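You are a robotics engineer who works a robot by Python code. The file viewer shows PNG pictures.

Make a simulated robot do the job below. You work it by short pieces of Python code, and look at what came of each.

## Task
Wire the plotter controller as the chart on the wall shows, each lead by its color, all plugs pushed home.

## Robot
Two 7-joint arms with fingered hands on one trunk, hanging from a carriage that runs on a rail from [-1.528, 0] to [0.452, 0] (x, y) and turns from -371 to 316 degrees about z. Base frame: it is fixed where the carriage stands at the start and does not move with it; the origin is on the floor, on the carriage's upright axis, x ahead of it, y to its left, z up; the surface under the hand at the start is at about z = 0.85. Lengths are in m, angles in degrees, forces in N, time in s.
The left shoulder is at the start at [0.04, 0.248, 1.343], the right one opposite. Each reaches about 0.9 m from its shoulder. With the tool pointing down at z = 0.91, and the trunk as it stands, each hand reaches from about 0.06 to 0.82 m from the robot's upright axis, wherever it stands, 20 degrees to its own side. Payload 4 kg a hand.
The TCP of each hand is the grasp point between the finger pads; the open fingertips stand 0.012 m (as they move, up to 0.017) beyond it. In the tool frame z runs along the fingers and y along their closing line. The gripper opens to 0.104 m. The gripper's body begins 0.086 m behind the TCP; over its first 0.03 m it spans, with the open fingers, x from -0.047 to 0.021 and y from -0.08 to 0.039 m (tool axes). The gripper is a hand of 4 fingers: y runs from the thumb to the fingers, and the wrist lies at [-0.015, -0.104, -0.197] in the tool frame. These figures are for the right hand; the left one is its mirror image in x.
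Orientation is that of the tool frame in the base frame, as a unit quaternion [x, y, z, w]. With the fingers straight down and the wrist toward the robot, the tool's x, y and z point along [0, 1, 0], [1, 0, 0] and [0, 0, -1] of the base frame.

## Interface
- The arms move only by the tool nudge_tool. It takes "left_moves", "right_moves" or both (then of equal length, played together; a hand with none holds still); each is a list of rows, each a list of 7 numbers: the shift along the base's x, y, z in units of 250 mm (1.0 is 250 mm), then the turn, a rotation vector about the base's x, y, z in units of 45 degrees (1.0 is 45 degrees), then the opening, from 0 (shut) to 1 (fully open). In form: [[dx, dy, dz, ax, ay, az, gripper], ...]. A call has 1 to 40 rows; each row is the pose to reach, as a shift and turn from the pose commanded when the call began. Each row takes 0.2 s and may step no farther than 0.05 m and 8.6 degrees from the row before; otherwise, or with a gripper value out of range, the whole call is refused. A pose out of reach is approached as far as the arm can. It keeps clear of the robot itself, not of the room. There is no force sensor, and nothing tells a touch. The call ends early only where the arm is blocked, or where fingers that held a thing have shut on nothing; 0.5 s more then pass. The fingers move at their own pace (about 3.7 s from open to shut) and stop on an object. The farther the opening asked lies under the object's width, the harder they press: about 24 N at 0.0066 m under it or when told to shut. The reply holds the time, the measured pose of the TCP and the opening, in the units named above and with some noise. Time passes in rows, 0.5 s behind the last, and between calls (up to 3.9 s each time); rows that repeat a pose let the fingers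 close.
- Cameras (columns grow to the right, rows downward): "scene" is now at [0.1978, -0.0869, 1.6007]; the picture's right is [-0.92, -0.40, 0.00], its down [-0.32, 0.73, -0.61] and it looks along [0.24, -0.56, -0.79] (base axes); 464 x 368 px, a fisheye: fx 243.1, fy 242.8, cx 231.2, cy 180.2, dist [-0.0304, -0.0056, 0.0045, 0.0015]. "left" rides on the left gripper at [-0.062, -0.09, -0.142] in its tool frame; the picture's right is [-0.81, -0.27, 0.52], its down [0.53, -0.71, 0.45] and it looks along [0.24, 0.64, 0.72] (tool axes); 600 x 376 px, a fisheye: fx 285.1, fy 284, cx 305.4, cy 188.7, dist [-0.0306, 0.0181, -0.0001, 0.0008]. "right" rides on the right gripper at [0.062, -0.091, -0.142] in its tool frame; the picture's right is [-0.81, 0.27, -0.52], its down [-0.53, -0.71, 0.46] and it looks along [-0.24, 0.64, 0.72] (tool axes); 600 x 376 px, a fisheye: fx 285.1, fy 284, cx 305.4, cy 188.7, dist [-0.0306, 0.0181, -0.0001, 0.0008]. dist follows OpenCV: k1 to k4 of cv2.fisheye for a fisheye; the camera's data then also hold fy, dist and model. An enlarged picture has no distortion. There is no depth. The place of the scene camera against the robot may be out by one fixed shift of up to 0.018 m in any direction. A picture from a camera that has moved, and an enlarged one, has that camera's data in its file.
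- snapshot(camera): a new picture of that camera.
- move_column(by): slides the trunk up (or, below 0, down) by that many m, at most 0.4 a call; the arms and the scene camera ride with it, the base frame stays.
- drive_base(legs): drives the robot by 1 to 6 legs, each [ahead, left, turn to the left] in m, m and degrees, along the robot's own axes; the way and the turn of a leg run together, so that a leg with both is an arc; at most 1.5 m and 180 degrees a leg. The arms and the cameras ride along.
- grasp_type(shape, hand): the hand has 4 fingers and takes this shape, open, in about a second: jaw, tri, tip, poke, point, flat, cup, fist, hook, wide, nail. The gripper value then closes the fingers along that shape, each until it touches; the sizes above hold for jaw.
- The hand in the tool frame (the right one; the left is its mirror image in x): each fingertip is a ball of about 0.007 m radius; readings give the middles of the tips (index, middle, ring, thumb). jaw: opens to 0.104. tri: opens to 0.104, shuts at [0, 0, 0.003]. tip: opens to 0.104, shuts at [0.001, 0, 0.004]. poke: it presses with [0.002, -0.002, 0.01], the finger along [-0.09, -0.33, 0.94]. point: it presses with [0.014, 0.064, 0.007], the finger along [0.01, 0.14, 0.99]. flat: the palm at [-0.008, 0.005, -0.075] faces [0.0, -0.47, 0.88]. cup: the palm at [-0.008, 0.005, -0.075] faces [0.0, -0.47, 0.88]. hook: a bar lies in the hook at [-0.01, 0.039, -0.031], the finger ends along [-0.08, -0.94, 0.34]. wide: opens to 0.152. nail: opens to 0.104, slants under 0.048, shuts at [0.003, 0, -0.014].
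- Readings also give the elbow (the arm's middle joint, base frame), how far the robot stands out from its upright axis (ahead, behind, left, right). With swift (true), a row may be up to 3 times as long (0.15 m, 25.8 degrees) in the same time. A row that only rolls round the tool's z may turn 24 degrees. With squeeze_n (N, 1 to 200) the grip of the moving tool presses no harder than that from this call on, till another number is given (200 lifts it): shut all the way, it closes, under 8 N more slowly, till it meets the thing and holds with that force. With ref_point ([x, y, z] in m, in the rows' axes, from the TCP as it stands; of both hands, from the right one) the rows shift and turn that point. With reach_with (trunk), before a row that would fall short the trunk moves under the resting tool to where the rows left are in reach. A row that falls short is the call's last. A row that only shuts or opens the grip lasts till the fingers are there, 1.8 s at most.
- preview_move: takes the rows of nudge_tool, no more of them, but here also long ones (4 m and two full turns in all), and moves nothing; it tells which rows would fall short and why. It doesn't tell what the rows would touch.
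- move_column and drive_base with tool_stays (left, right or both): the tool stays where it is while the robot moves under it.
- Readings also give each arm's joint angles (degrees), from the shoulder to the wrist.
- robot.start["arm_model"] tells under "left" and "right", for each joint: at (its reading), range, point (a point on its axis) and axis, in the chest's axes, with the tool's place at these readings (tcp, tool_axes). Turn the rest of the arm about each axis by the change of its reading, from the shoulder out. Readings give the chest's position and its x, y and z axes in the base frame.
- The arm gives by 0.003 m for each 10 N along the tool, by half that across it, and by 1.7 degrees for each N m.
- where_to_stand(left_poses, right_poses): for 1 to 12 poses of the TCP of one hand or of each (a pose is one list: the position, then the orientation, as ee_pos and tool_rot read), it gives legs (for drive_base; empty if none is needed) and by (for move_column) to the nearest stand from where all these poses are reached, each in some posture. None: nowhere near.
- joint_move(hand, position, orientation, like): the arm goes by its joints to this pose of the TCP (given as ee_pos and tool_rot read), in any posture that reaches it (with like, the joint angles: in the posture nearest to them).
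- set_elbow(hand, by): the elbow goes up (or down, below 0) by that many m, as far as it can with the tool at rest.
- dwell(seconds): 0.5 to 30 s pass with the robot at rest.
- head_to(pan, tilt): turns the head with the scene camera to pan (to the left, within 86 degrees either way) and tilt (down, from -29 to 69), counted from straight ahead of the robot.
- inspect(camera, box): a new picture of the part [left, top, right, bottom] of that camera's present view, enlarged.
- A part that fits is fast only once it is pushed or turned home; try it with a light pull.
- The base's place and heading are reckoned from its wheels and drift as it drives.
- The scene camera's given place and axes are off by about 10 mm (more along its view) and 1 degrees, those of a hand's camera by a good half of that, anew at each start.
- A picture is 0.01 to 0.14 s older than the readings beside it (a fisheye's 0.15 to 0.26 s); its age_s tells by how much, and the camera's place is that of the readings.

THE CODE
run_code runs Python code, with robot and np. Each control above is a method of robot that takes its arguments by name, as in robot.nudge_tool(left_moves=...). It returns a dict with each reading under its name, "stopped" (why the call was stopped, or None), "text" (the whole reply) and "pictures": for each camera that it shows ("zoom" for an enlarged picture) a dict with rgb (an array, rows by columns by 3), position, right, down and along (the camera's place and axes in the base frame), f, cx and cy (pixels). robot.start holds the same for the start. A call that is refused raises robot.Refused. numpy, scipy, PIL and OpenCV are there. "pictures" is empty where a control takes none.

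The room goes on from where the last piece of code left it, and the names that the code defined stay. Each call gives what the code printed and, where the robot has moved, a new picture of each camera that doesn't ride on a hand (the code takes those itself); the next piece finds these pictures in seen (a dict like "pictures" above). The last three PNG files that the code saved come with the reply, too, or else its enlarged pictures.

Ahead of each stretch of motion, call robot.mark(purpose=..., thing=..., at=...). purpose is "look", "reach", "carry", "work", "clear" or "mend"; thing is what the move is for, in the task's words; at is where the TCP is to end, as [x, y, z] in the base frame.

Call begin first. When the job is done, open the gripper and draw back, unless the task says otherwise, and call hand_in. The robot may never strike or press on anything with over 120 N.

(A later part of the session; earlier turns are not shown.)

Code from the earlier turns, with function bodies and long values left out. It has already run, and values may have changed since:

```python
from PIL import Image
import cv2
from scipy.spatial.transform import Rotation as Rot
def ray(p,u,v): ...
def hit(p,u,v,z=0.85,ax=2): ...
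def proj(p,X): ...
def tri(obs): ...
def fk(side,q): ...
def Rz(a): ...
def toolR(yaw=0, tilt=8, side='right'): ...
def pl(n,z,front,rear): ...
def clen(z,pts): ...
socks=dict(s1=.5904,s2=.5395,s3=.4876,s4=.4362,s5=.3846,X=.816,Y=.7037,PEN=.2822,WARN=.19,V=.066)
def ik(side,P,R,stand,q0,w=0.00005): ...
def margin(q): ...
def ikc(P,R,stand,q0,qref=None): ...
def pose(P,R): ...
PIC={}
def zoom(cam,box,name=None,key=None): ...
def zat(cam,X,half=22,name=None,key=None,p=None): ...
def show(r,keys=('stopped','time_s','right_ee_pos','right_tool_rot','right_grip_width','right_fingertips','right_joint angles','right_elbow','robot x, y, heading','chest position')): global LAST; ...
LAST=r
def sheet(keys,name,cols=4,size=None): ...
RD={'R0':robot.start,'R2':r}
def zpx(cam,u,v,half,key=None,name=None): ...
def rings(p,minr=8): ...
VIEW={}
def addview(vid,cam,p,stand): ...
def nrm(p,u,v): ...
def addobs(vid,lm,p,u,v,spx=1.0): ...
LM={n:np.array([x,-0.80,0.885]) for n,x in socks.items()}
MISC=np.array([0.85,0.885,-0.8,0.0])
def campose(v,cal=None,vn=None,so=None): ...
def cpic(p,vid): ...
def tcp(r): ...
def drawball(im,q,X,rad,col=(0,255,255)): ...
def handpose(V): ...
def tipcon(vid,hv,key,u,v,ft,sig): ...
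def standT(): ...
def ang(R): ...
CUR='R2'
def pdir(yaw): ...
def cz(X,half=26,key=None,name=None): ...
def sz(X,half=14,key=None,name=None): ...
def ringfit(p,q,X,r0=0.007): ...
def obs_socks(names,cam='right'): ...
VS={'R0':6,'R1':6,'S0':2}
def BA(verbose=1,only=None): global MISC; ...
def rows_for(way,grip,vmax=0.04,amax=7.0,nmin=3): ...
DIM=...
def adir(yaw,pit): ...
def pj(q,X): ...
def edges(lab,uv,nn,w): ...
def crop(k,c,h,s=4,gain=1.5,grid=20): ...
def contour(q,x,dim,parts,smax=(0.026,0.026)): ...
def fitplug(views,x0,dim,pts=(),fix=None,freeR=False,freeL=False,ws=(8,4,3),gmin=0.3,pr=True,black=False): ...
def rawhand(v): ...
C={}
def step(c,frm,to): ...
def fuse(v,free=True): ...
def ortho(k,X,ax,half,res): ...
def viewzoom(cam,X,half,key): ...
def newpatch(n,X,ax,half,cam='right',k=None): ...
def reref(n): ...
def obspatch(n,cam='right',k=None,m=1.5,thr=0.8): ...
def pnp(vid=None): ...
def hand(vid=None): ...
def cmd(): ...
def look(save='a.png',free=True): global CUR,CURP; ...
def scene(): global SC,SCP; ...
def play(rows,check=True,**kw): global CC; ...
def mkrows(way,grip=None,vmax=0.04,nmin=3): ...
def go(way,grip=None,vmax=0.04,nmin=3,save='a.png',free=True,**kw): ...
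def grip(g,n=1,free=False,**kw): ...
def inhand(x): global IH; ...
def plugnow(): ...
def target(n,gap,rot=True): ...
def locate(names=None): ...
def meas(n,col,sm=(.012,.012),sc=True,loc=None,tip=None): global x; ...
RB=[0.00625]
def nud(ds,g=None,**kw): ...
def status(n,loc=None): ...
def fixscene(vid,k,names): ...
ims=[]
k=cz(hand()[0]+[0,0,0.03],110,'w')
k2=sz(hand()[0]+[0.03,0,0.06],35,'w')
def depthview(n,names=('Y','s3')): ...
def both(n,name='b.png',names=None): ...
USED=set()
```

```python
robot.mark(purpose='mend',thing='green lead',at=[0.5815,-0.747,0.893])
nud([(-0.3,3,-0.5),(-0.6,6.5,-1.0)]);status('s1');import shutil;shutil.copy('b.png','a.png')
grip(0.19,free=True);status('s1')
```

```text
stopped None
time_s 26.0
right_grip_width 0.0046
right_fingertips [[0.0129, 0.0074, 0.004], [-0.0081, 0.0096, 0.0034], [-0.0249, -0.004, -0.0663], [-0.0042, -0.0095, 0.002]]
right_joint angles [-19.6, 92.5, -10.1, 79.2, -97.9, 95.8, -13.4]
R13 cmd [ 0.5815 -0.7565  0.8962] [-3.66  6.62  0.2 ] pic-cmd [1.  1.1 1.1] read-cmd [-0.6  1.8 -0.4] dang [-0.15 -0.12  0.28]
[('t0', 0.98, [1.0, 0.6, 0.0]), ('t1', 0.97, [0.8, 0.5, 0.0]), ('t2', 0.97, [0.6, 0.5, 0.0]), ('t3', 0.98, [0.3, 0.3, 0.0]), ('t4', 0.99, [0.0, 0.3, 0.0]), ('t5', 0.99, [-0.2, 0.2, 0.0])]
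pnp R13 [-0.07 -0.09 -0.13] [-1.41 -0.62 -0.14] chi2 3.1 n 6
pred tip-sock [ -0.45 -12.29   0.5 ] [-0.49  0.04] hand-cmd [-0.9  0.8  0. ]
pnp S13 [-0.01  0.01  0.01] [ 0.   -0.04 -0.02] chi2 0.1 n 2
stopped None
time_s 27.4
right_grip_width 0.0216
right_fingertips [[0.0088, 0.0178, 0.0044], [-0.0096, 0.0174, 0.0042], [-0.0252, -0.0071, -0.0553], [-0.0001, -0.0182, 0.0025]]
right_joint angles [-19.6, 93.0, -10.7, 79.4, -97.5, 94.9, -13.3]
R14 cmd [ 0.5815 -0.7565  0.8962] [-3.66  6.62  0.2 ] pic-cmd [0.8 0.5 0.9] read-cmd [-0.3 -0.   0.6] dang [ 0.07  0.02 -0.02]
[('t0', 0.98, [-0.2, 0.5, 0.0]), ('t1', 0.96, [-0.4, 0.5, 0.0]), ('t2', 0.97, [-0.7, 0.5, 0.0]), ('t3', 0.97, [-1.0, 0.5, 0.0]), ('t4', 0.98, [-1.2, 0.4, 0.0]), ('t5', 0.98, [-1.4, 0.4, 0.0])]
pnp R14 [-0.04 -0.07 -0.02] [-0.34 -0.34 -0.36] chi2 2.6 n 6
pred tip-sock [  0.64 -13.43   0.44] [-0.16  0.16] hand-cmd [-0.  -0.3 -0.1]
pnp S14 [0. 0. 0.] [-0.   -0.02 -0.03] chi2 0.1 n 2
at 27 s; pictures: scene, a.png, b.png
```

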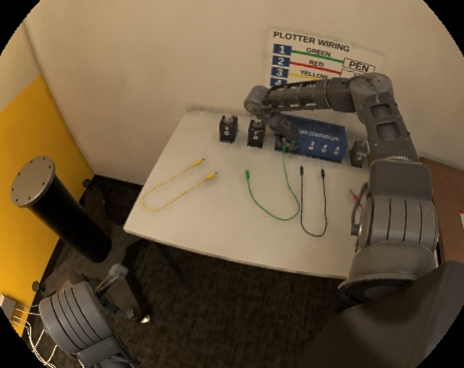

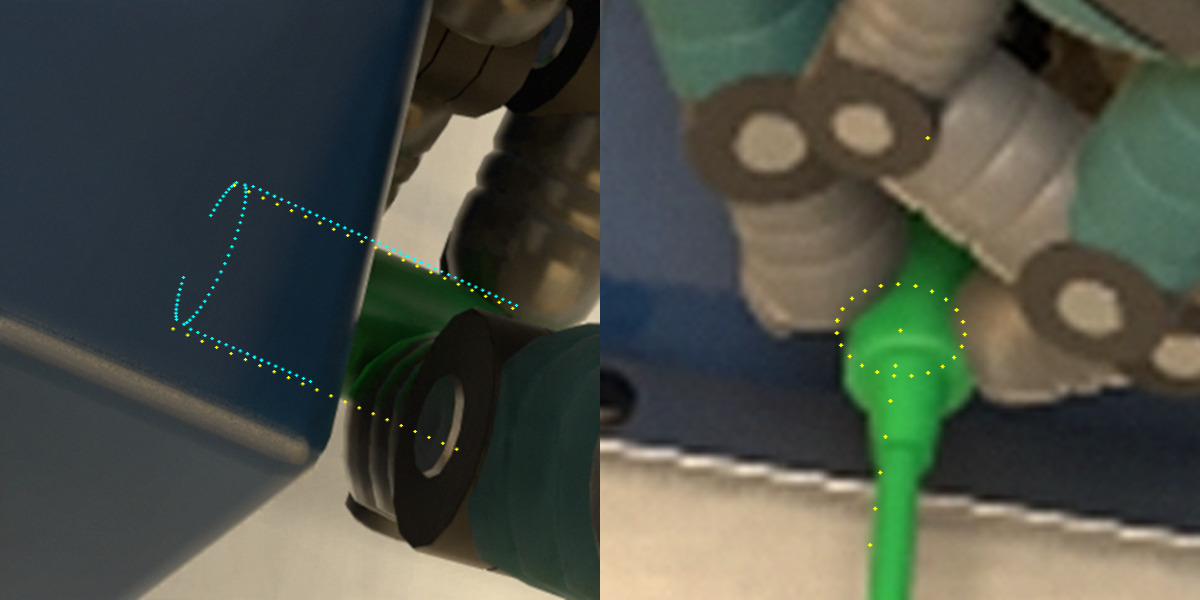

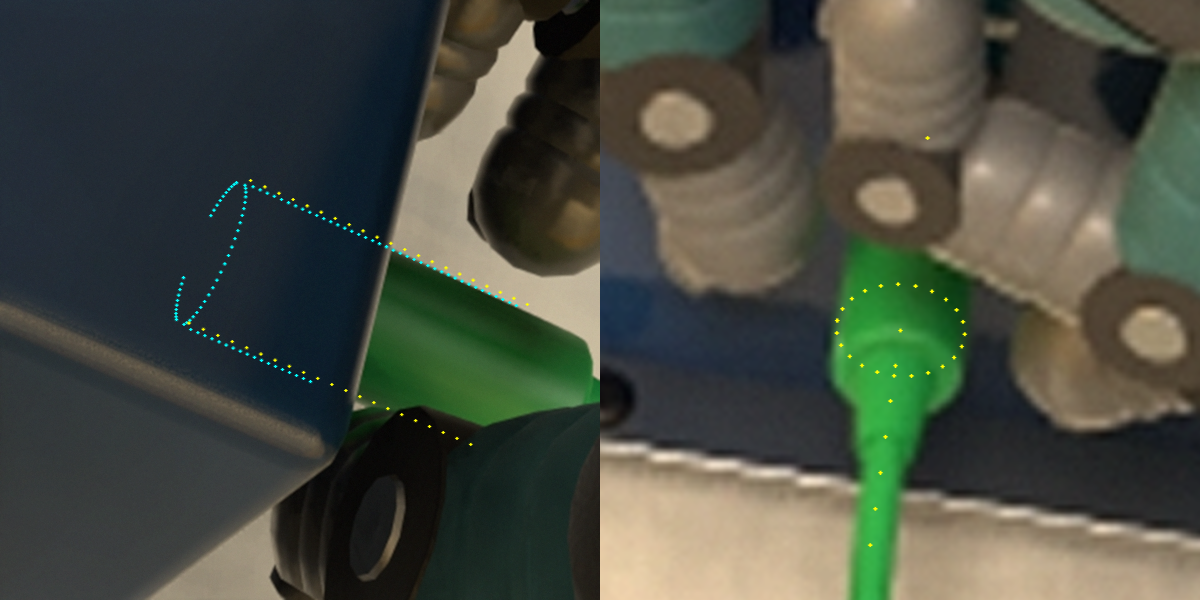

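```python
go([(np.array([0.5812,-0.7495,0.8922]),toolR(-2.5,6))],vmax=0.006,save=None)
grip(0.0)
locate()
def rearfit(n,col,short):
    k1=cz(LM[n]+[0,short+0.018,0],36,'p');return k1
P,R=hand();IH=(R.T@(LM['s1']+[0,0.0054,0]-P),R.T@adir(0,0),DIM['g'][2]);print(IH)
status('s1',[])
```

```text
stopped None
time_s 28.4
right_grip_width 0.0202
right_fingertips [[0.0087, 0.0174, 0.0039], [-0.0096, 0.0174, 0.0042], [-0.0252, -0.0071, -0.0553], [-0.0001, -0.0182, 0.0025]]
right_joint angles [-19.4, 95.2, -14.0, 81.0, -94.9, 92.1, -13.1]
R15 cmd [ 0.5812 -0.7495  0.8922] [-2.5  6.  -0. ] pic-cmd [ 0.7 -1.1  0.7] read-cmd [-1.2 -0.3  0.3] dang [ 0.08  0.12 -0.06]
stopped None
time_s 29.9
right_grip_width 0.008
right_fingertips [[0.0096, 0.0091, 0.0041], [-0.008, 0.011, 0.0027], [-0.0255, -0.0078, -0.0617], [-0.0006, -0.0111, 0.0018]]
right_joint angles [-19.4, 95.2, -13.9, 81.0, -94.8, 92.1, -13.1]
R16 cmd [ 0.5812 -0.7495  0.8922] [-2.5  6.  -0. ] pic-cmd [ 0.7 -0.7  0.5] read-cmd [-1.1  0.   0.1] dang [-0.04  0.05 -0.12]
[('t0', 0.99, [-0.5, 0.2, 0.0]), ('t1', 0.97, [-0.8, 0.1, 0.0]), ('t2', 0.97, [-1.0, 0.0, 0.0]), ('t3', 0.97, [-1.3, -0.0, 0.0]), ('t4', 0.99, [-1.4, -0.1, 0.0]), ('t5', 0.99, [-1.6, -0.2, 0.0])]
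pnp R16 [-0.04 -0.02 -0.13] [ 0.01 -0.3  -0.49] chi2 1.2 n 6
(array([ 0.0197, -0.0018,  0.0048]), array([ 0.9933, -0.0462,  0.106 ]), 0.01365)
pred tip-sock [ 0.   -8.25  0.  ] [-0.  0.] hand-cmd [-0.  -0.6 -0.3]
pnp S16 [0.01 0.01 0.  ] [-0.01 -0.02 -0.03] chi2 0.1 n 2
at 30 s; pictures: scene, b.png
```

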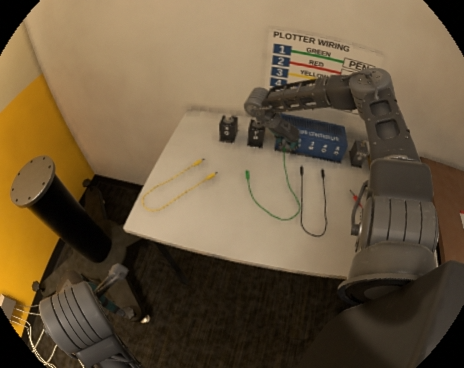

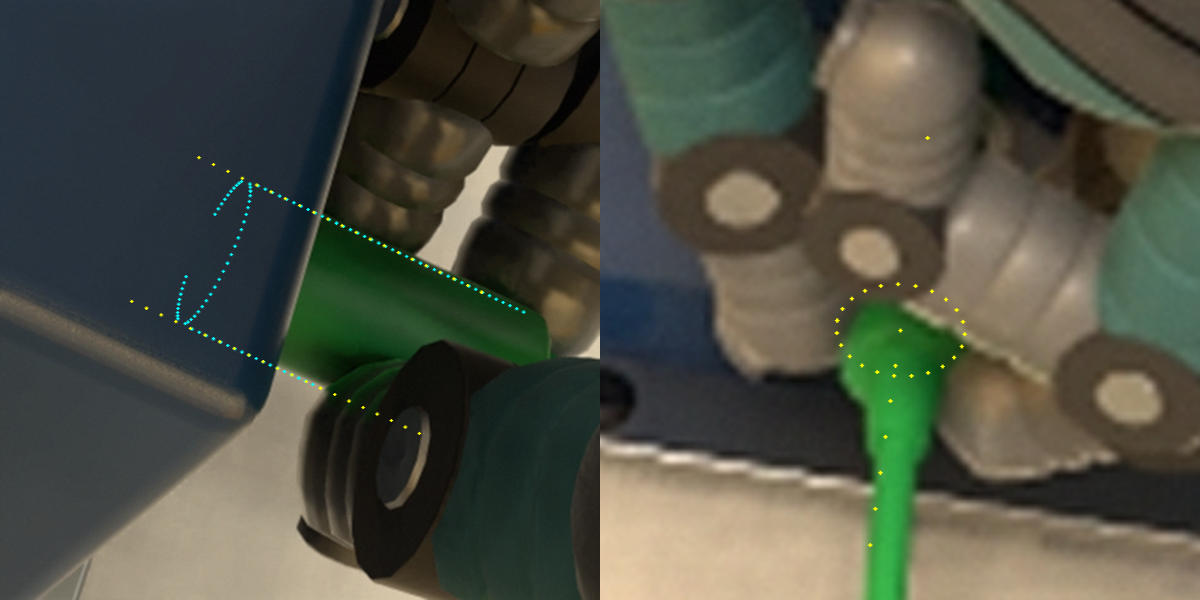

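```python
robot.mark(purpose='work',thing='green lead',at=[0.582,-0.757,0.893])
nud([(0.6,-1,0.3),(0.9,-2.5,0.5),(1.0,-4,0.6),(1.0,-5,0.6)]);status('s1')
```

```text
stopped None
time_s 31.0
right_grip_width 0.008
right_fingertips [[0.0084, 0.0101, 0.0041], [-0.008, 0.011, 0.0027], [-0.0253, -0.0047, -0.0653], [-0.0013, -0.0113, 0.0018]]
right_joint angles [-19.9, 93.1, -11.0, 80.0, -97.1, 94.2, -13.9]
R17 cmd [ 0.5822 -0.7545  0.8928] [-2.5  6.  -0. ] pic-cmd [ 1.9  4.2 -0.2] read-cmd [ 0.7  3.6 -2.4] dang [-0.29 -0.12 -0.05]
[('t0', 0.99, [1.3, 0.7, 0.0]), ('t1', 0.97, [1.3, 0.7, 0.0]), ('t2', 0.98, [1.2, 0.7, 0.0]), ('t3', 0.98, [1.1, 0.8, 0.0]), ('t4', 0.99, [1.1, 0.8, 0.0]), ('t5', 0.99, [1.0, 0.8, 0.0])]
pnp R17 [-0.05 -0.02  0.06] [-1.45 -0.45 -0.08] chi2 2.7 n 6
pred tip-sock [ 0.84 -9.44 -0.7 ] [-0.08 -0.16] hand-cmd [-0.1  3.2 -1.5]
pnp S17 [-0.04 -0.    0.01] [ 0.01 -0.07 -0.01] chi2 0.3 n 2
at 31 s; pictures: scene, b.png
```

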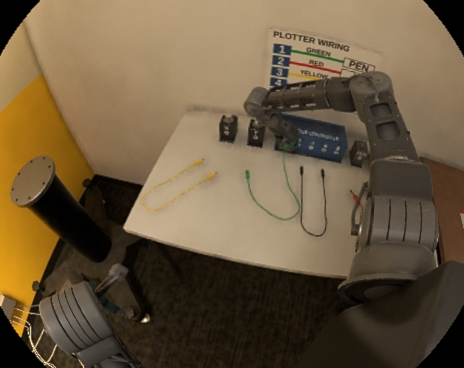

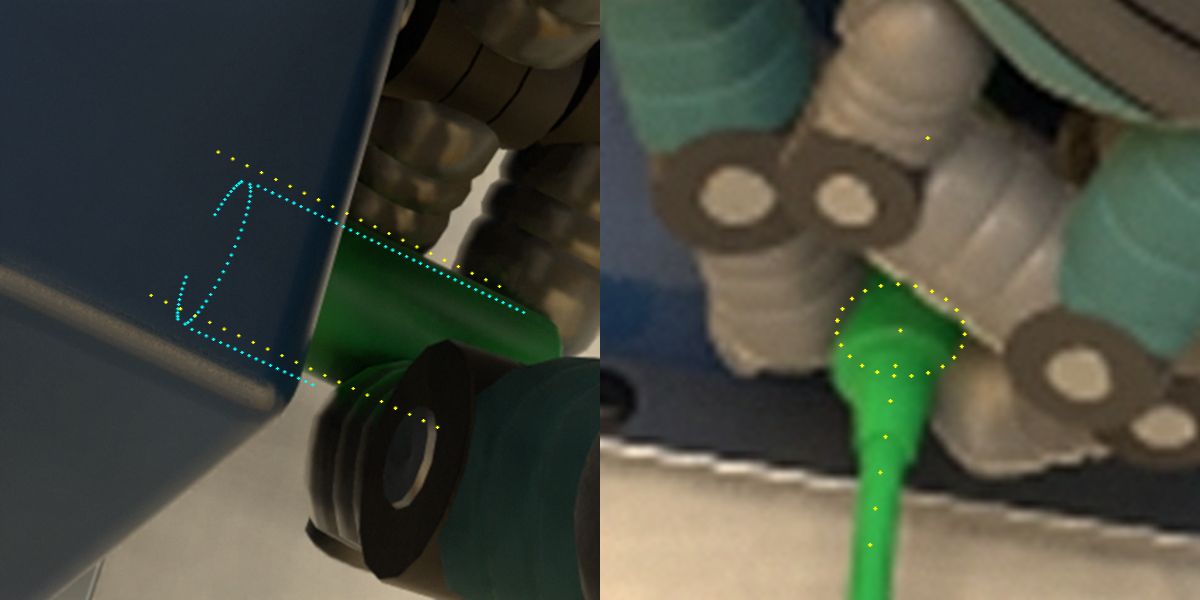

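```python
nud([(0,-1.2,0.7),(-0.1,-2.4,1.3),(-0.1,-3.2,1.6)]);status('s1');print(LAST['chest position'],SCP['position'])
```

```text
stopped None
time_s 31.7
right_grip_width 0.0078
right_fingertips [[0.0084, 0.0101, 0.0041], [-0.0104, 0.0112, 0.0033], [-0.025, -0.0044, -0.0655], [-0.0013, -0.0113, 0.0018]]
right_joint angles [-19.9, 93.1, -10.9, 79.5, -97.1, 94.3, -14.5]
R18 cmd [ 0.5821 -0.7577  0.8944] [-2.5  6.  -0. ] pic-cmd [ 1.5  4.5 -1.1] read-cmd [-0.   5.6 -0.2] dang [-0.21 -0.27  0.06]
[('t0', 0.97, [-0.5, -0.3, 0.0]), ('t1', 0.96, [-1.2, -0.4, 0.0]), ('t2', 0.95, [-2.0, -0.3, 0.0]), ('t3', 0.96, [-3.0, -0.4, 0.0]), ('t4', 0.97, [-3.8, -0.4, 0.0]), ('t5', 0.96, [-4.6, -0.5, 0.0])]
pnp R18 [ 0.03 -0.19 -0.05] [-1.24  0.39 -1.24] chi2 7.0 n 6
pred tip-sock [  0.9  -10.27   0.09] [-0.11 -0.39] hand-cmd [ 0.   5.6 -2.1]
pnp S18 [-0.02  0.01 -0.  ] [-0.01 -0.05 -0.01] chi2 0.1 n 2
[0.4439, 0.0012, 1.2557] [ 0.6243 -0.1193  1.5136]
at 32 s; pictures: scene, b.png
```

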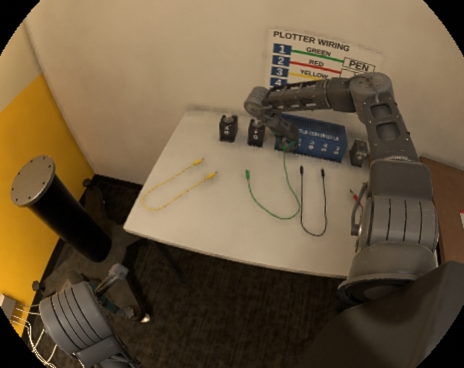

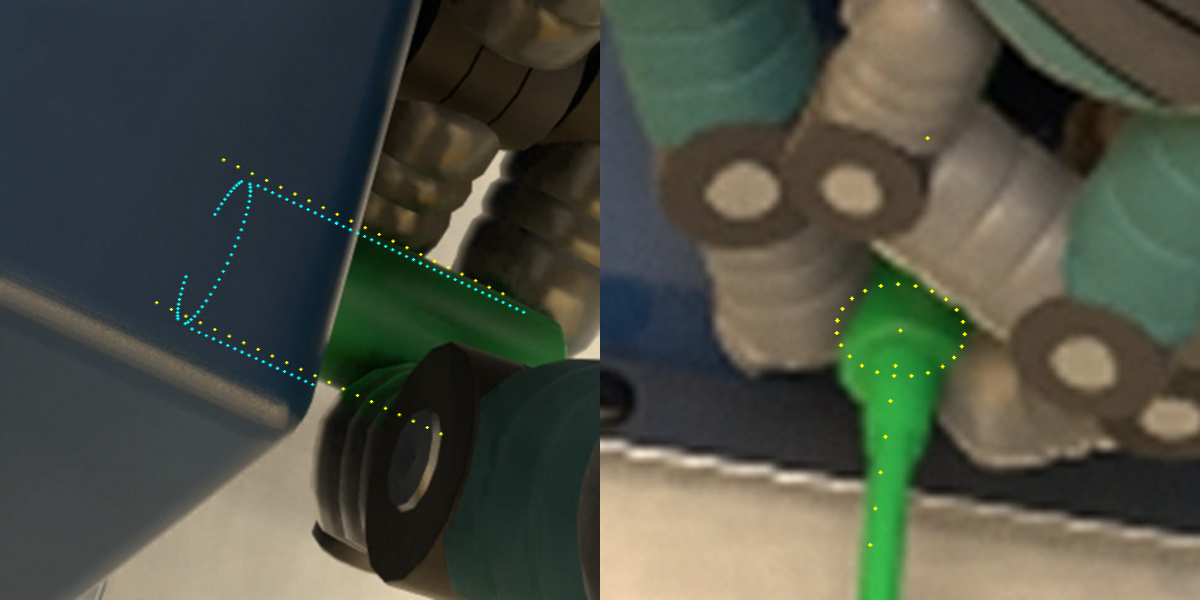

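```python
for v in['R7','R9','R10','R11','R12','R14','R16','R17','R18']:
    r_=RD[v];p_,R_,_=fk('right',r_['right_joint angles']);A=np.array(r_['chest axes']);cp_=np.array(r_['chest position'])
    Pr=Rz(-10.13)@p_+[0.4451,-0.0008,cp_[2]];Rr=Rz(-10.13)@R_
    print(v,'jointsFK-cmd',((Pr-C[v][0])*1000).round(1),(ang(Rr)-ang(C[v][1])).round(2),'chest',cp_,A[2],A[0,1],'read-cmd',((tcp(r_)[0]-C[v][0])*1000).round(1),r_['trunk travel left (down, up)'])
```

```text
R7 jointsFK-cmd [-0.7 -0.8 -0.4] [ 0.16  0.13 -0.02] chest [ 0.4451 -0.0008  1.2528] [0. 0. 1.] -0.176 read-cmd [-0.9 -0.1  0.6] [-0.375, 0.388]
R9 jointsFK-cmd [-0.6  0.3 -0.1] [ 0.1   0.23 -0.02] chest [ 0.445  -0.0003  1.2528] [ 0.0001 -0.0005  1.    ] -0.176 read-cmd [-1.6  2.1  0.4] [-0.375, 0.388]
R10 jointsFK-cmd [-0.5  0.3  0.5] [0.08 0.03 0.08] chest [0.4455 0.0012 1.2537] [ 0.0001 -0.0006  1.    ] -0.176 read-cmd [-0.1  1.9  0.8] [-0.375, 0.388]
R11 jointsFK-cmd [-0.3  3.8 -0.4] [-0.15 -0.32  0.28] chest [0.4444 0.0013 1.2529] [ 0.0004 -0.0015  1.    ] -0.1761 read-cmd [-1.2  6.6 -0.4] [-0.375, 0.388]
R12 jointsFK-cmd [-0.9  4.3 -1. ] [-0.38 -0.46  0.38] chest [0.4441 0.0016 1.2529] [ 0.0007 -0.0018  1.    ] -0.1761 read-cmd [-2.5  6.3 -2.1] [-0.375, 0.388]
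R14 jointsFK-cmd [ 0.1 -0.5 -0.2] [ 0.04  0.14 -0.07] chest [ 0.4464 -0.0011  1.2562] [0. 0. 1.] -0.176 read-cmd [-0.3 -0.   0.6] [-0.375, 0.388]
R16 jointsFK-cmd [-0.2 -0.7 -0.3] [-0.11  0.11 -0.09] chest [ 0.4464 -0.001   1.2562] [ 0.     -0.0001  1.    ] -0.176 read-cmd [-1.1  0.   0.1] [-0.375, 0.388]
R17 jointsFK-cmd [ 0.2  2.  -1.5] [-0.15 -0.08  0.  ] chest [0.4438 0.0007 1.2557] [ 0.0004 -0.0011  1.    ] -0.176 read-cmd [ 0.7  3.6 -2.4] [-0.375, 0.388]
R18 jointsFK-cmd [-0.6  2.7 -1.9] [-0.12 -0.19  0.06] chest [0.4439 0.0012 1.2557] [ 0.0002 -0.0016  1.    ] -0.1759 read-cmd [-0.   5.6 -0.2] [-0.375, 0.388]
at 32 s; pictures: none, as the robot has not moved
```

```python
def force(): 
    A=np.array(LAST['chest axes']);print('gauge N (x,y)',round(-A[2,0]*17000),round(-A[2,1]*17000))
rows=[]
for i,(dy,dz,ay,ap) in enumerate([(-0.8,0.3,1.0,0),(-1.6,0.6,0,1.0),(-2.4,0.9,-1.0,0),(-3.2,1.2,0,-1.0),(-3.5,1.3,0,0)]):
    rows.append([0,dy/250,dz/250,ap/45,0,ay/45,0])
play(rows,False);look(None,False);status('s1');force()
```

```text
stopped None
time_s 33.0
right_grip_width 0.0078
right_fingertips [[0.0085, 0.0097, 0.0034], [-0.0109, 0.0099, 0.0035], [-0.025, -0.0044, -0.0655], [-0.0013, -0.0113, 0.0018]]
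right_joint angles [-22.2, 92.5, -7.9, 78.7, -97.9, 94.9, -15.3]
R19 cmd [ 0.5821 -0.7612  0.8957] [-2.5  6.  -0. ] pic-cmd [ 1.7  4.6 -2.8] read-cmd [-0.9  5.4 -1.7] dang [ 0.07 -0.33 -0.01]
[('t0', 0.98, [1.5, 0.3, 0.0]), ('t1', 0.96, [1.6, 0.1, 0.0]), ('t2', 0.97, [1.7, -0.3, -0.0]), ('t3', 0.96, [1.9, -0.6, -0.0]), ('t4', 0.97, [2.1, -0.9, -0.0]), ('t5', 0.97, [2.2, -1.1, -0.0])]
pnp R19 [-0.09  0.04 -0.43] [-1.42 -0.87  0.13] chi2 6.5 n 6
pred tip-sock [  0.04 -14.82   1.46] [-0.21 -0.32] hand-cmd [-0.8  4.5 -2.1]
pnp S19 [0.01 0.   0.01] [ 0.01 -0.   -0.02] chi2 0.0 n 2
gauge N (x,y) -3 20
at 33 s; pictures: scene, b.png
```

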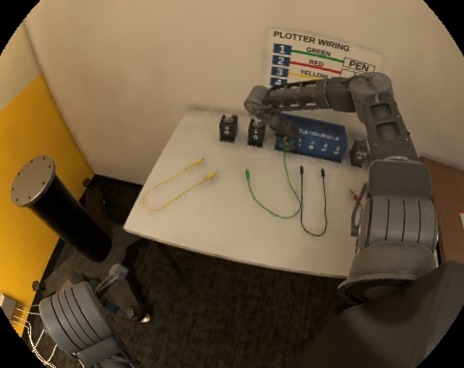

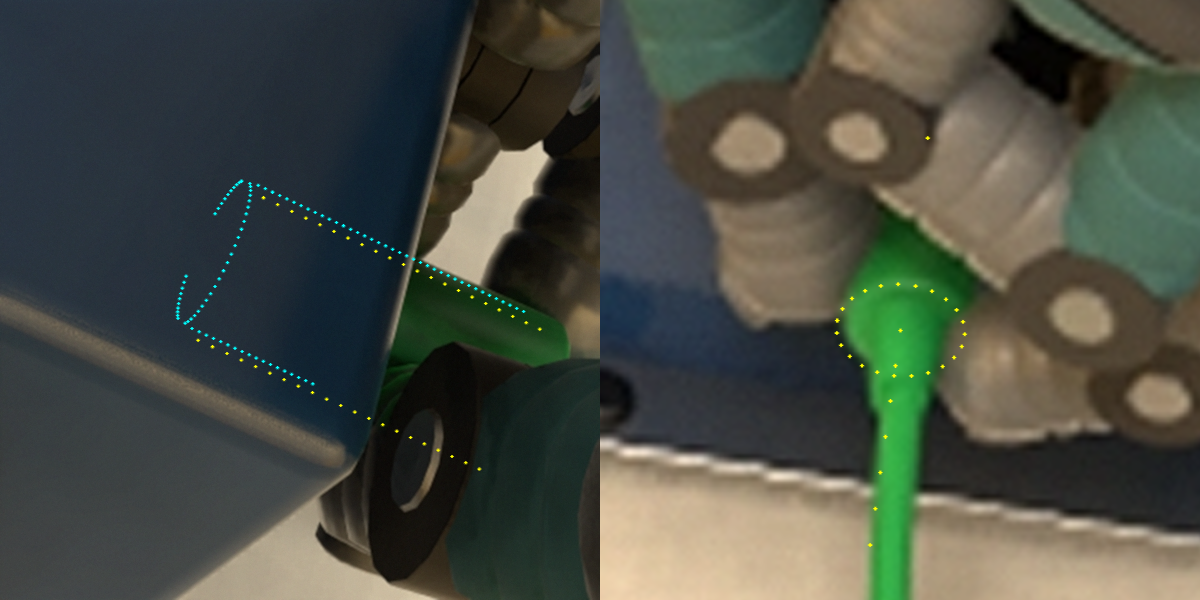

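```python
rows=[]
for i,(dx,dy,dz,ay,ap) in enumerate([(0.3,-1.0,-0.3,0.6,0),(0.6,-2.0,-0.5,0,0.6),(0.6,-2.8,-0.4,-0.5,0),(0.6,-3.0,-0.4,0,0)]):
    rows.append([dx/250,dy/250,dz/250,ap/45,0,ay/45,0])
play(rows,False);look(None,False);status('s1');force()
```

```text
stopped None
time_s 34.0
right_grip_width 0.0072
right_fingertips [[0.0063, 0.0099, 0.0042], [-0.0104, 0.0112, 0.003], [-0.025, -0.0044, -0.0655], [-0.0023, -0.0113, 0.0023]]
right_joint angles [-21.1, 90.0, -5.4, 77.7, -100.8, 97.8, -16.4]
R20 cmd [ 0.5827 -0.7642  0.8953] [-2.5  6.  -0. ] pic-cmd [ 1.2  6.2 -1.2] read-cmd [-1.1  5.5 -2.6] dang [-0.29 -0.67  0.14]
[('t0', 0.99, [0.0, 0.8, 0.0]), ('t1', 0.97, [-0.2, 0.8, 0.0]), ('t2', 0.97, [-0.4, 0.8, 0.0]), ('t3', 0.98, [-0.7, 0.8, 0.0]), ('t4', 0.99, [-0.9, 0.8, 0.0]), ('t5', 0.99, [-1.1, 0.8, 0.0])]
pnp R20 [-0.07 -0.04  0.  ] [-0.49 -0.56 -0.36] chi2 1.2 n 6
pred tip-sock [  1.12 -17.23   0.55] [-0.16 -0.7 ] hand-cmd [-0.3  5.1 -2.4]
pnp S20 [ 0.01  0.01 -0.01] [-0.02 -0.05 -0.06] chi2 0.3 n 2
gauge N (x,y) -3 31
at 34 s; pictures: scene, b.png
```

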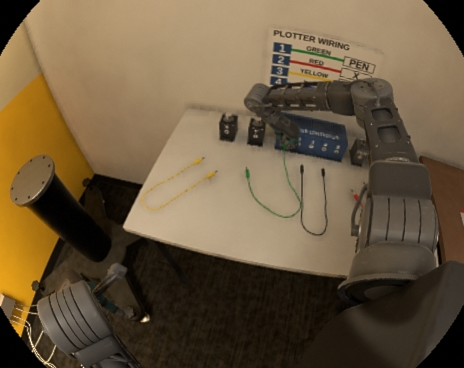

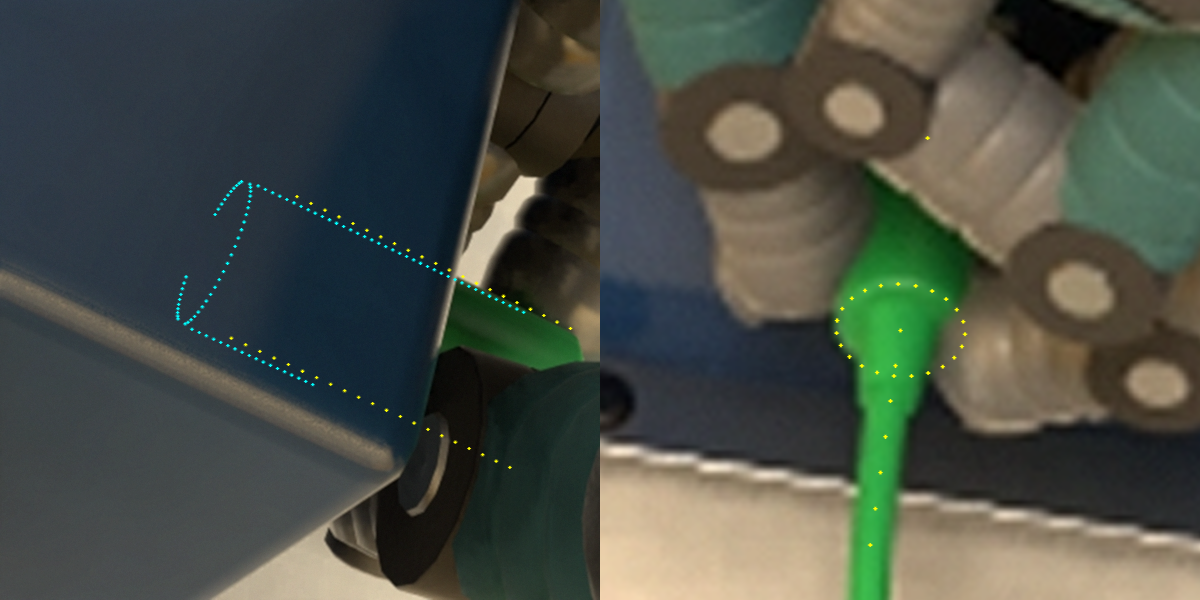

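```python
nud([(-0.4,3.5,-1.3),(-0.8,6.5,-2.5),(-0.9,8.0,-2.9)]);status('s1');force()
```

```text
stopped None
time_s 35.2
right_grip_width 0.0084
right_fingertips [[0.002, 0.0091, 0.0049], [-0.0101, 0.0103, 0.0037], [-0.025, -0.0044, -0.0655], [-0.0014, -0.0118, 0.0021]]
right_joint angles [-21.6, 93.0, -8.8, 79.0, -97.3, 94.6, -14.8]
R21 cmd [ 0.5818 -0.7562  0.8924] [-2.5  6.  -0. ] pic-cmd [ 1.6 -1.   1. ] read-cmd [ 0.6 -1.3  0.2] dang [-0.2  -0.15  0.06]
[('t0', 0.98, [0.7, -0.0, -0.0]), ('t1', 0.97, [0.6, -0.1, -0.0]), ('t2', 0.98, [0.5, -0.1, -0.0]), ('t3', 0.98, [0.3, -0.2, -0.0]), ('t4', 0.99, [0.2, -0.2, -0.0]), ('t5', 0.99, [0.0, -0.3, -0.0])]
pnp R21 [-0.01 -0.06 -0.09] [-0.96 -0.09 -0.03] chi2 1.3 n 6
pred tip-sock [  0.89 -15.51   0.8 ] [-0.15 -0.23] hand-cmd [ 0.4 -1.1  0.5]
pnp S21 [0.01 0.01 0.01] [-0.   -0.01 -0.02] chi2 0.1 n 2
gauge N (x,y) 0 -2
at 35 s; pictures: scene, b.png
```

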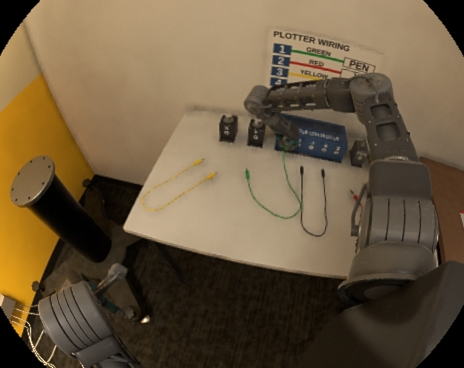

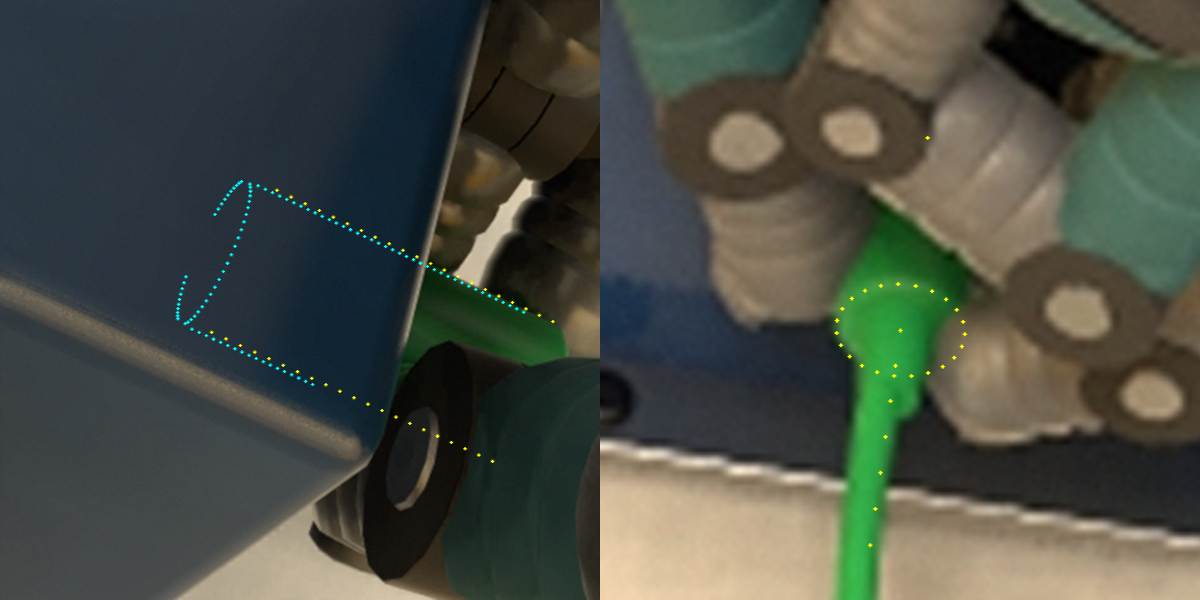

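```python
USED.add('s1')
def findplug(col,F,yaw,cam='scene',parts=None,sm=(.026,.026),k=None,freeR=False):
    zc=MISC[0]+DIM[col][0];F=np.array([F[0],F[1],zc]);c=F-0.012*pdir(yaw)
    k=k or (sz(c,12,'f') if cam=='scene' else cz(c,max(22,0.032/np.linalg.norm(c-VIEW[CUR]['pos'])*285),'f'))
    x,im=fitplug([(k,parts or ('baer' if k[0]=='S' else 'bfr'),sm,1)],np.r_[F,yaw,0],DIM[col],fix=lambda x:[(x[2]-MISC[0]-x[5])/1e-5,x[4]/0.05],black=col=='k',ws=(14,8,4,3),freeR=freeR)
    return x,im[0]
xk,im=findplug('k',LM['k1t']+[0,0.007,0],3.8)
xk2,im2=findplug('k',LM['k1t']+[0,0.007,0],3.8,k='R2_k1',parts='bar',freeR=True)
sheet([im,im2],'a.png',2)
```

```text
F [ 0.5081 -0.6979  0.8556] yaw,pitch [4.13 0.  ] R,L [6.24 9.6 ] tip [ 0.5087 -0.7074  0.8556] sd [0.09 0.15 0.02] [0.28 0.05] cost 4.1
F [ 0.5096 -0.6976  0.8562] yaw,pitch [ 4.02 -0.  ] R,L [6.829 9.6  ] tip [ 0.5103 -0.7072  0.8562] sd [0.05 0.04 0.02] [0.19 0.05] cost 10.7
at 35 s; pictures: a.png
```

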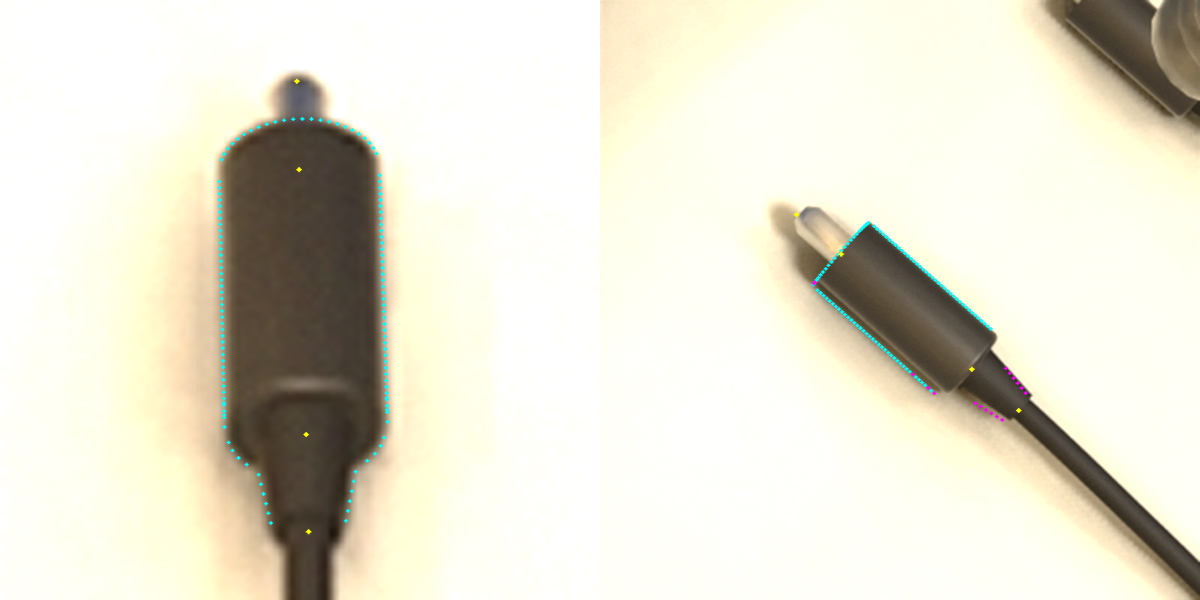

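```python
def HR(yaw,tilt=6,roll=4): return Rot.from_euler('ZXY',[yaw,-tilt,roll],degrees=True).as_matrix()@toolR(0,0)
GB=0.0205
def grasppose(x,gb=None,tilt=6):
    yaw=x[3];G=x[:3]-(gb or GB)*pdir(yaw)-0.001*pdir(yaw+90);G[2]=MISC[0]+0.0113;return G,HR(yaw-2,tilt)
robot.mark(purpose='clear',thing='green lead',at=[0.578,-0.748,0.917])
play([[0,0,0,0,0,0,0.24]],False)
G,RG=grasppose(xk)
robot.mark(purpose='reach',thing='black lead',at=G.tolist())
go([([0.579,-0.749,0.915],HR(-2,6,1)),([0.54,-0.712,0.916],HR(0,6,3)),(G+[0.001,0,0.022],RG),(G,RG)],vmax=0.03,free=False)
print(obs_socks(['s2','s3','s4','s5']));locate()
xk,im=findplug('k',xk[:3],xk[3],'right',parts='bf',sm=(.026,.02))
k=cz(LM['s1']+[0,0.012,0],36,'h');sheet([im,k],'b.png',2)
P,R=hand();print(R.T@(xk[:3]-P))
```

```text
stopped None
time_s 36.6
right_grip_width 0.0271
right_fingertips [[0.0083, 0.0197, 0.0041], [-0.0092, 0.0194, 0.0037], [-0.0251, -0.007, -0.0561], [0.0001, -0.0208, 0.0023]]
right_joint angles [-21.8, 93.0, -8.7, 79.0, -97.2, 94.6, -14.8]
stopped None
time_s 38.8
right_grip_width 0.0261
right_fingertips [[0.0095, 0.019, 0.0043], [-0.0085, 0.0189, 0.0042], [-0.0251, -0.007, -0.0561], [-0.0015, -0.0202, 0.0022]]
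right_joint angles [-11.9, 109.1, -42.0, 102.1, -88.7, 74.3, -2.9]
R22 cmd [ 0.5056 -0.6775  0.8607] [2.13 6.   4.  ] pic-cmd [ 2.5 -1.2  2.8] read-cmd [ 1.9 -1.2  1.9] dang [ 0.1  -0.   -0.38]
R22_s2 off mm [3.09 0.   3.62] px [-28.8  -5.4] r 7.99 inl 1.0
R22_s3 off mm [4.56 0.   3.87] px [-20.   -8.8] r 7.92 inl 1.0
R22_s4 off mm [6.38 0.   4.25] px [-15.5 -10.5] r 7.9 inl 0.97
R22_s5 off mm [8.61 0.   4.56] px [-13.4 -10.4] r 7.87 inl 0.89
['R22_s2', 'R22_s3', 'R22_s4', 'R22_s5']
[('t0', 0.97, [0.8, -2.2, -0.0]), ('t1', 0.96, [0.4, -2.2, -0.0]), ('t2', 0.96, [-0.0, -2.2, 0.0]), ('t3', 0.98, [-0.5, -2.2, 0.0]), ('t4', 0.98, [-0.8, -2.1, 0.0]), None]
pnp R22 [-0.14  0.08 -0.15] [-1.13  1.08 -1.31] chi2 8.2 n 9
F [ 0.5086 -0.698   0.8556] yaw,pitch [4.01 0.02] R,L [6.251 9.6  ] tip [ 0.5093 -0.7075  0.8556] sd [0.03 0.03 0.01] [0.14 0.05] cost 16.7
[ 0.0195 -0.0018  0.0082]
at 39 s; pictures: scene, a.png, b.png
```

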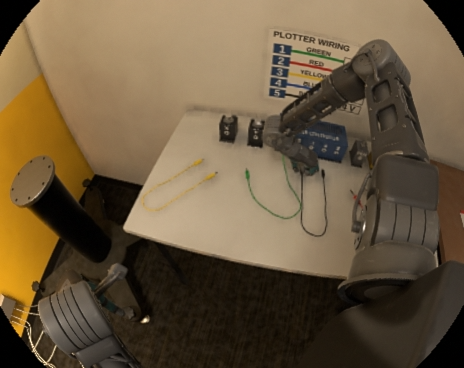

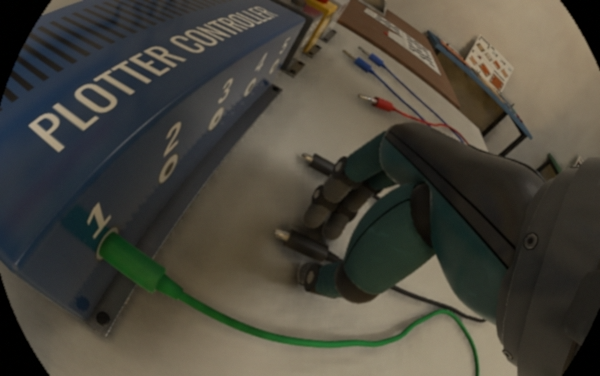

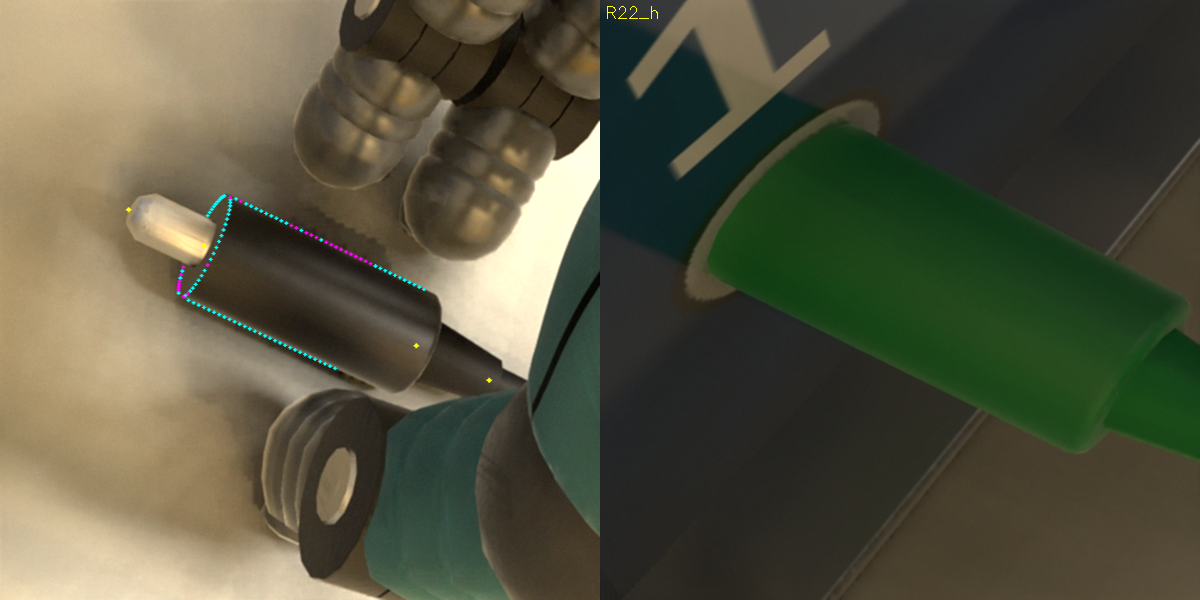

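```python
grip(0.0)
def nominal(n,col,gap,tilt=6,F=(0.019,-0.0026,0.008)):
    R=HR(-3,tilt);return LM[n]+[0,gap+DIM[col][2],0]-R@np.array(F),R
IH=(np.array([0.0195,-0.0026,0.008]),np.array([0.9916,-0.06,0.114]),DIM['k'][2])
T=nominal('s5','k',0.007)
robot.mark(purpose='carry',thing='black lead',at=T[0].tolist())
go([(G+[-0.002,-0.001,0.024],RG),([0.44,-0.705,0.905],HR(-1)),(T[0]+[0.003,0.014,0.001],T[1]),T],vmax=0.03)
locate();xp=plugnow();k1=cz(xp[:3],30,'p');k2=sz(xp[:3]+[0,0.02,0],12);sheet([k1,k2],'b.png',2)
```

```text
stopped None
time_s 40.5
right_grip_width 0.0043
right_fingertips [[0.0092, 0.0065, 0.0044], [-0.0108, 0.0069, 0.0032], [-0.0247, -0.0068, -0.0616], [-0.0001, -0.0119, 0.0022]]
right_joint angles [-11.9, 109.0, -41.9, 102.0, -88.8, 74.5, -2.8]
R23 cmd [ 0.5056 -0.6775  0.8607] [2.13 6.   4.  ] pic-cmd [ 2.6 -1.9  3. ] read-cmd [ 0.9 -1.9  2.6] dang [ 0.08  0.08 -0.3 ]
stopped stopped in row 8 (right hand): the held thing left the tool; the commanded pose is now the measured one
time_s 42.7
right_grip_width 0.0
right_fingertips [[0.0089, 0.0045, 0.0046], [-0.0087, 0.0026, 0.0029], [-0.0251, -0.0071, -0.0558], [-0.0004, -0.0052, 0.0019]]
right_joint angles [-5.0, 118.6, -66.5, 97.3, -77.8, 58.9, -18.5]
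time_s: 42.7
left_ee_pos: [0.8936, -0.0957, 1.0488]
left_tool_rot: [0.767, 0.642, 0.001, 0.001]
left_grip_width: 0.1034
left_shape: jaw
left_fingertips: [[-0.0065, 0.0579, 0.003], [0.0115, 0.0585, 0.0041], [0.0284, 0.0604, 0.0006], [-0.0002, -0.0584, 0.0018]]
left_joint angles: [26.3, -9.9, -38.2, 118.0, -15.9, -114.8, 30.2]
left_elbow: [0.6748, 0.1371, 0.9796]
right_ee_pos: [0.38, -0.7377, 0.8937]
right_tool_rot: [-0.688, 0.723, -0.009, -0.06]
right_grip_width: 0.0
right_shape: tri
right_fingertips: [[0.0089, 0.0045, 0.0046], [-0.0087, 0.0026, 0.0029], [-0.0251, -0.0071, -0.0558], [-0.0004, -0.0052, 0.0019]]
right_joint angles: [-5.0, 118.6, -66.5, 97.3, -77.8, 58.9, -18.5]
right_elbow: [0.4124, -0.5476, 1.3844]
right joints allow a turn about the tool's z of: [220.0, -80.0]
trunk travel left (down, up): [-0.376, 0.387]
robot x, y, heading: [0.4445, 0.0008, -10.1]
stands out: [0.535, 0.094, 0.314, 0.784]
chest position: [0.4443, -0.0004, 1.2536]
chest axes: [[0.9844, -0.176, 0.0], [0.176, 0.9844, 0.0], [0.0, 0.0, 1.0]]
head pan, tilt: [-66.5, 52.5]
stopped in row 8 (right hand): the held thing left the tool; the commanded pose is now the measured one
R24 cmd [ 0.3799 -0.7385  0.8954] [-3.  6.  4.] pic-cmd [1.5 0.3 0.2] read-cmd [ 0.1  0.8 -1.7] dang [ 0.29 -0.34 -0.02]
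[None, None, None, ('t3', 0.97, [1.2, 0.3, 0.0]), ('t4', 0.98, [0.9, 0.3, 0.0]), ('t5', 0.98, [0.7, 0.4, 0.0])]
pnp R24 [-0.02  0.03  0.05] [-1.22 -0.22 -0.68] chi2 9.3 n 3
at 43 s; pictures: scene, a.png, b.png
```

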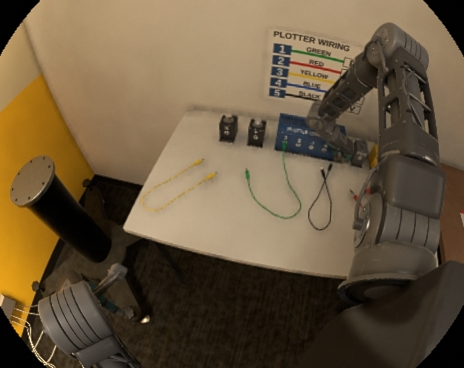

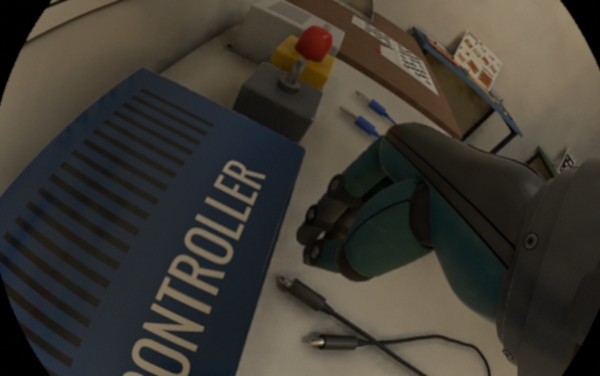

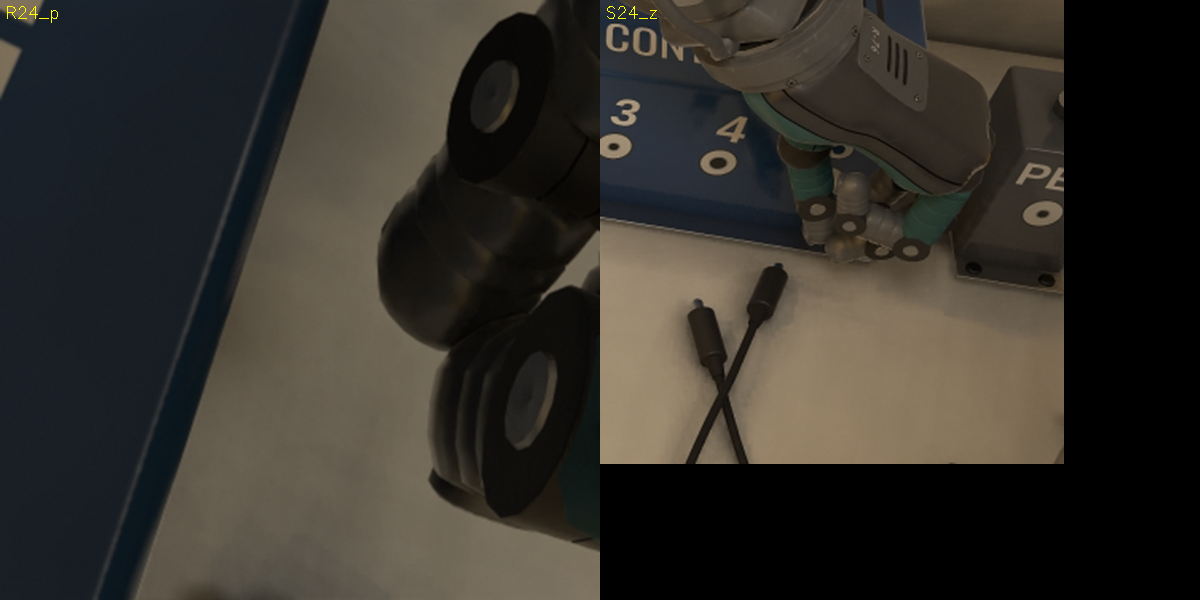

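```python
CC=hand();print(CC[0],ang(CC[1]))
q=cpic(PIC['S24_z'],'S24')
def seed(q,front,rear,r=0.00625):
    a=hit(q,*front,MISC[0]+r);b=hit(q,*rear,MISC[0]+r);d=a-b;return a,np.degrees(np.arctan2(d[0],-d[1]))
xa,i1=findplug('k',*seed(q,(175,275),(161,310)));xb,i2=findplug('k',*seed(q,(101,317),(713-600,356)))
x1,i3=findplug('k',xa[:3],xa[3],'right',parts='bf');x2,i4=findplug('k',xb[:3],xb[3],'right',parts='bf')
sheet([i1,i2,i3,i4],'a.png',4,450)
k=sz(hand()[0]+[0,0,0.02],10,'hh');Image.fromarray(crop(k,(232,232),110,4,2.0)).save('b.png')
```

```text
[ 0.379  -0.7386  0.8944] [-2.81  5.85  4.02]
F [ 0.3941 -0.7378  0.8556] yaw,pitch [-17.21  -0.  ] R,L [6.234 9.6  ] tip [ 0.3912 -0.747   0.8556] sd [0.12 0.22 0.02] [0.33 0.05] cost 13.3
F [ 0.4296 -0.704   0.8556] yaw,pitch [12.23  0.  ] R,L [6.238 9.6  ] tip [ 0.4316 -0.7133  0.8556] sd [0.1  0.14 0.02] [0.3  0.05] cost 6.1
F [ 0.3946 -0.7384  0.8557] yaw,pitch [-15.09  -0.01] R,L [6.295 9.6  ] tip [ 0.3921 -0.7476  0.8557] sd [0.03 0.04 0.01] [0.14 0.05] cost 17.4
F [ 0.43   -0.7045  0.8556] yaw,pitch [12.45  0.01] R,L [6.237 9.6  ] tip [ 0.432  -0.7139  0.8556] sd [0.03 0.03 0.01] [0.11 0.05] cost 23.7
at 43 s; pictures: a.png, b.png
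```

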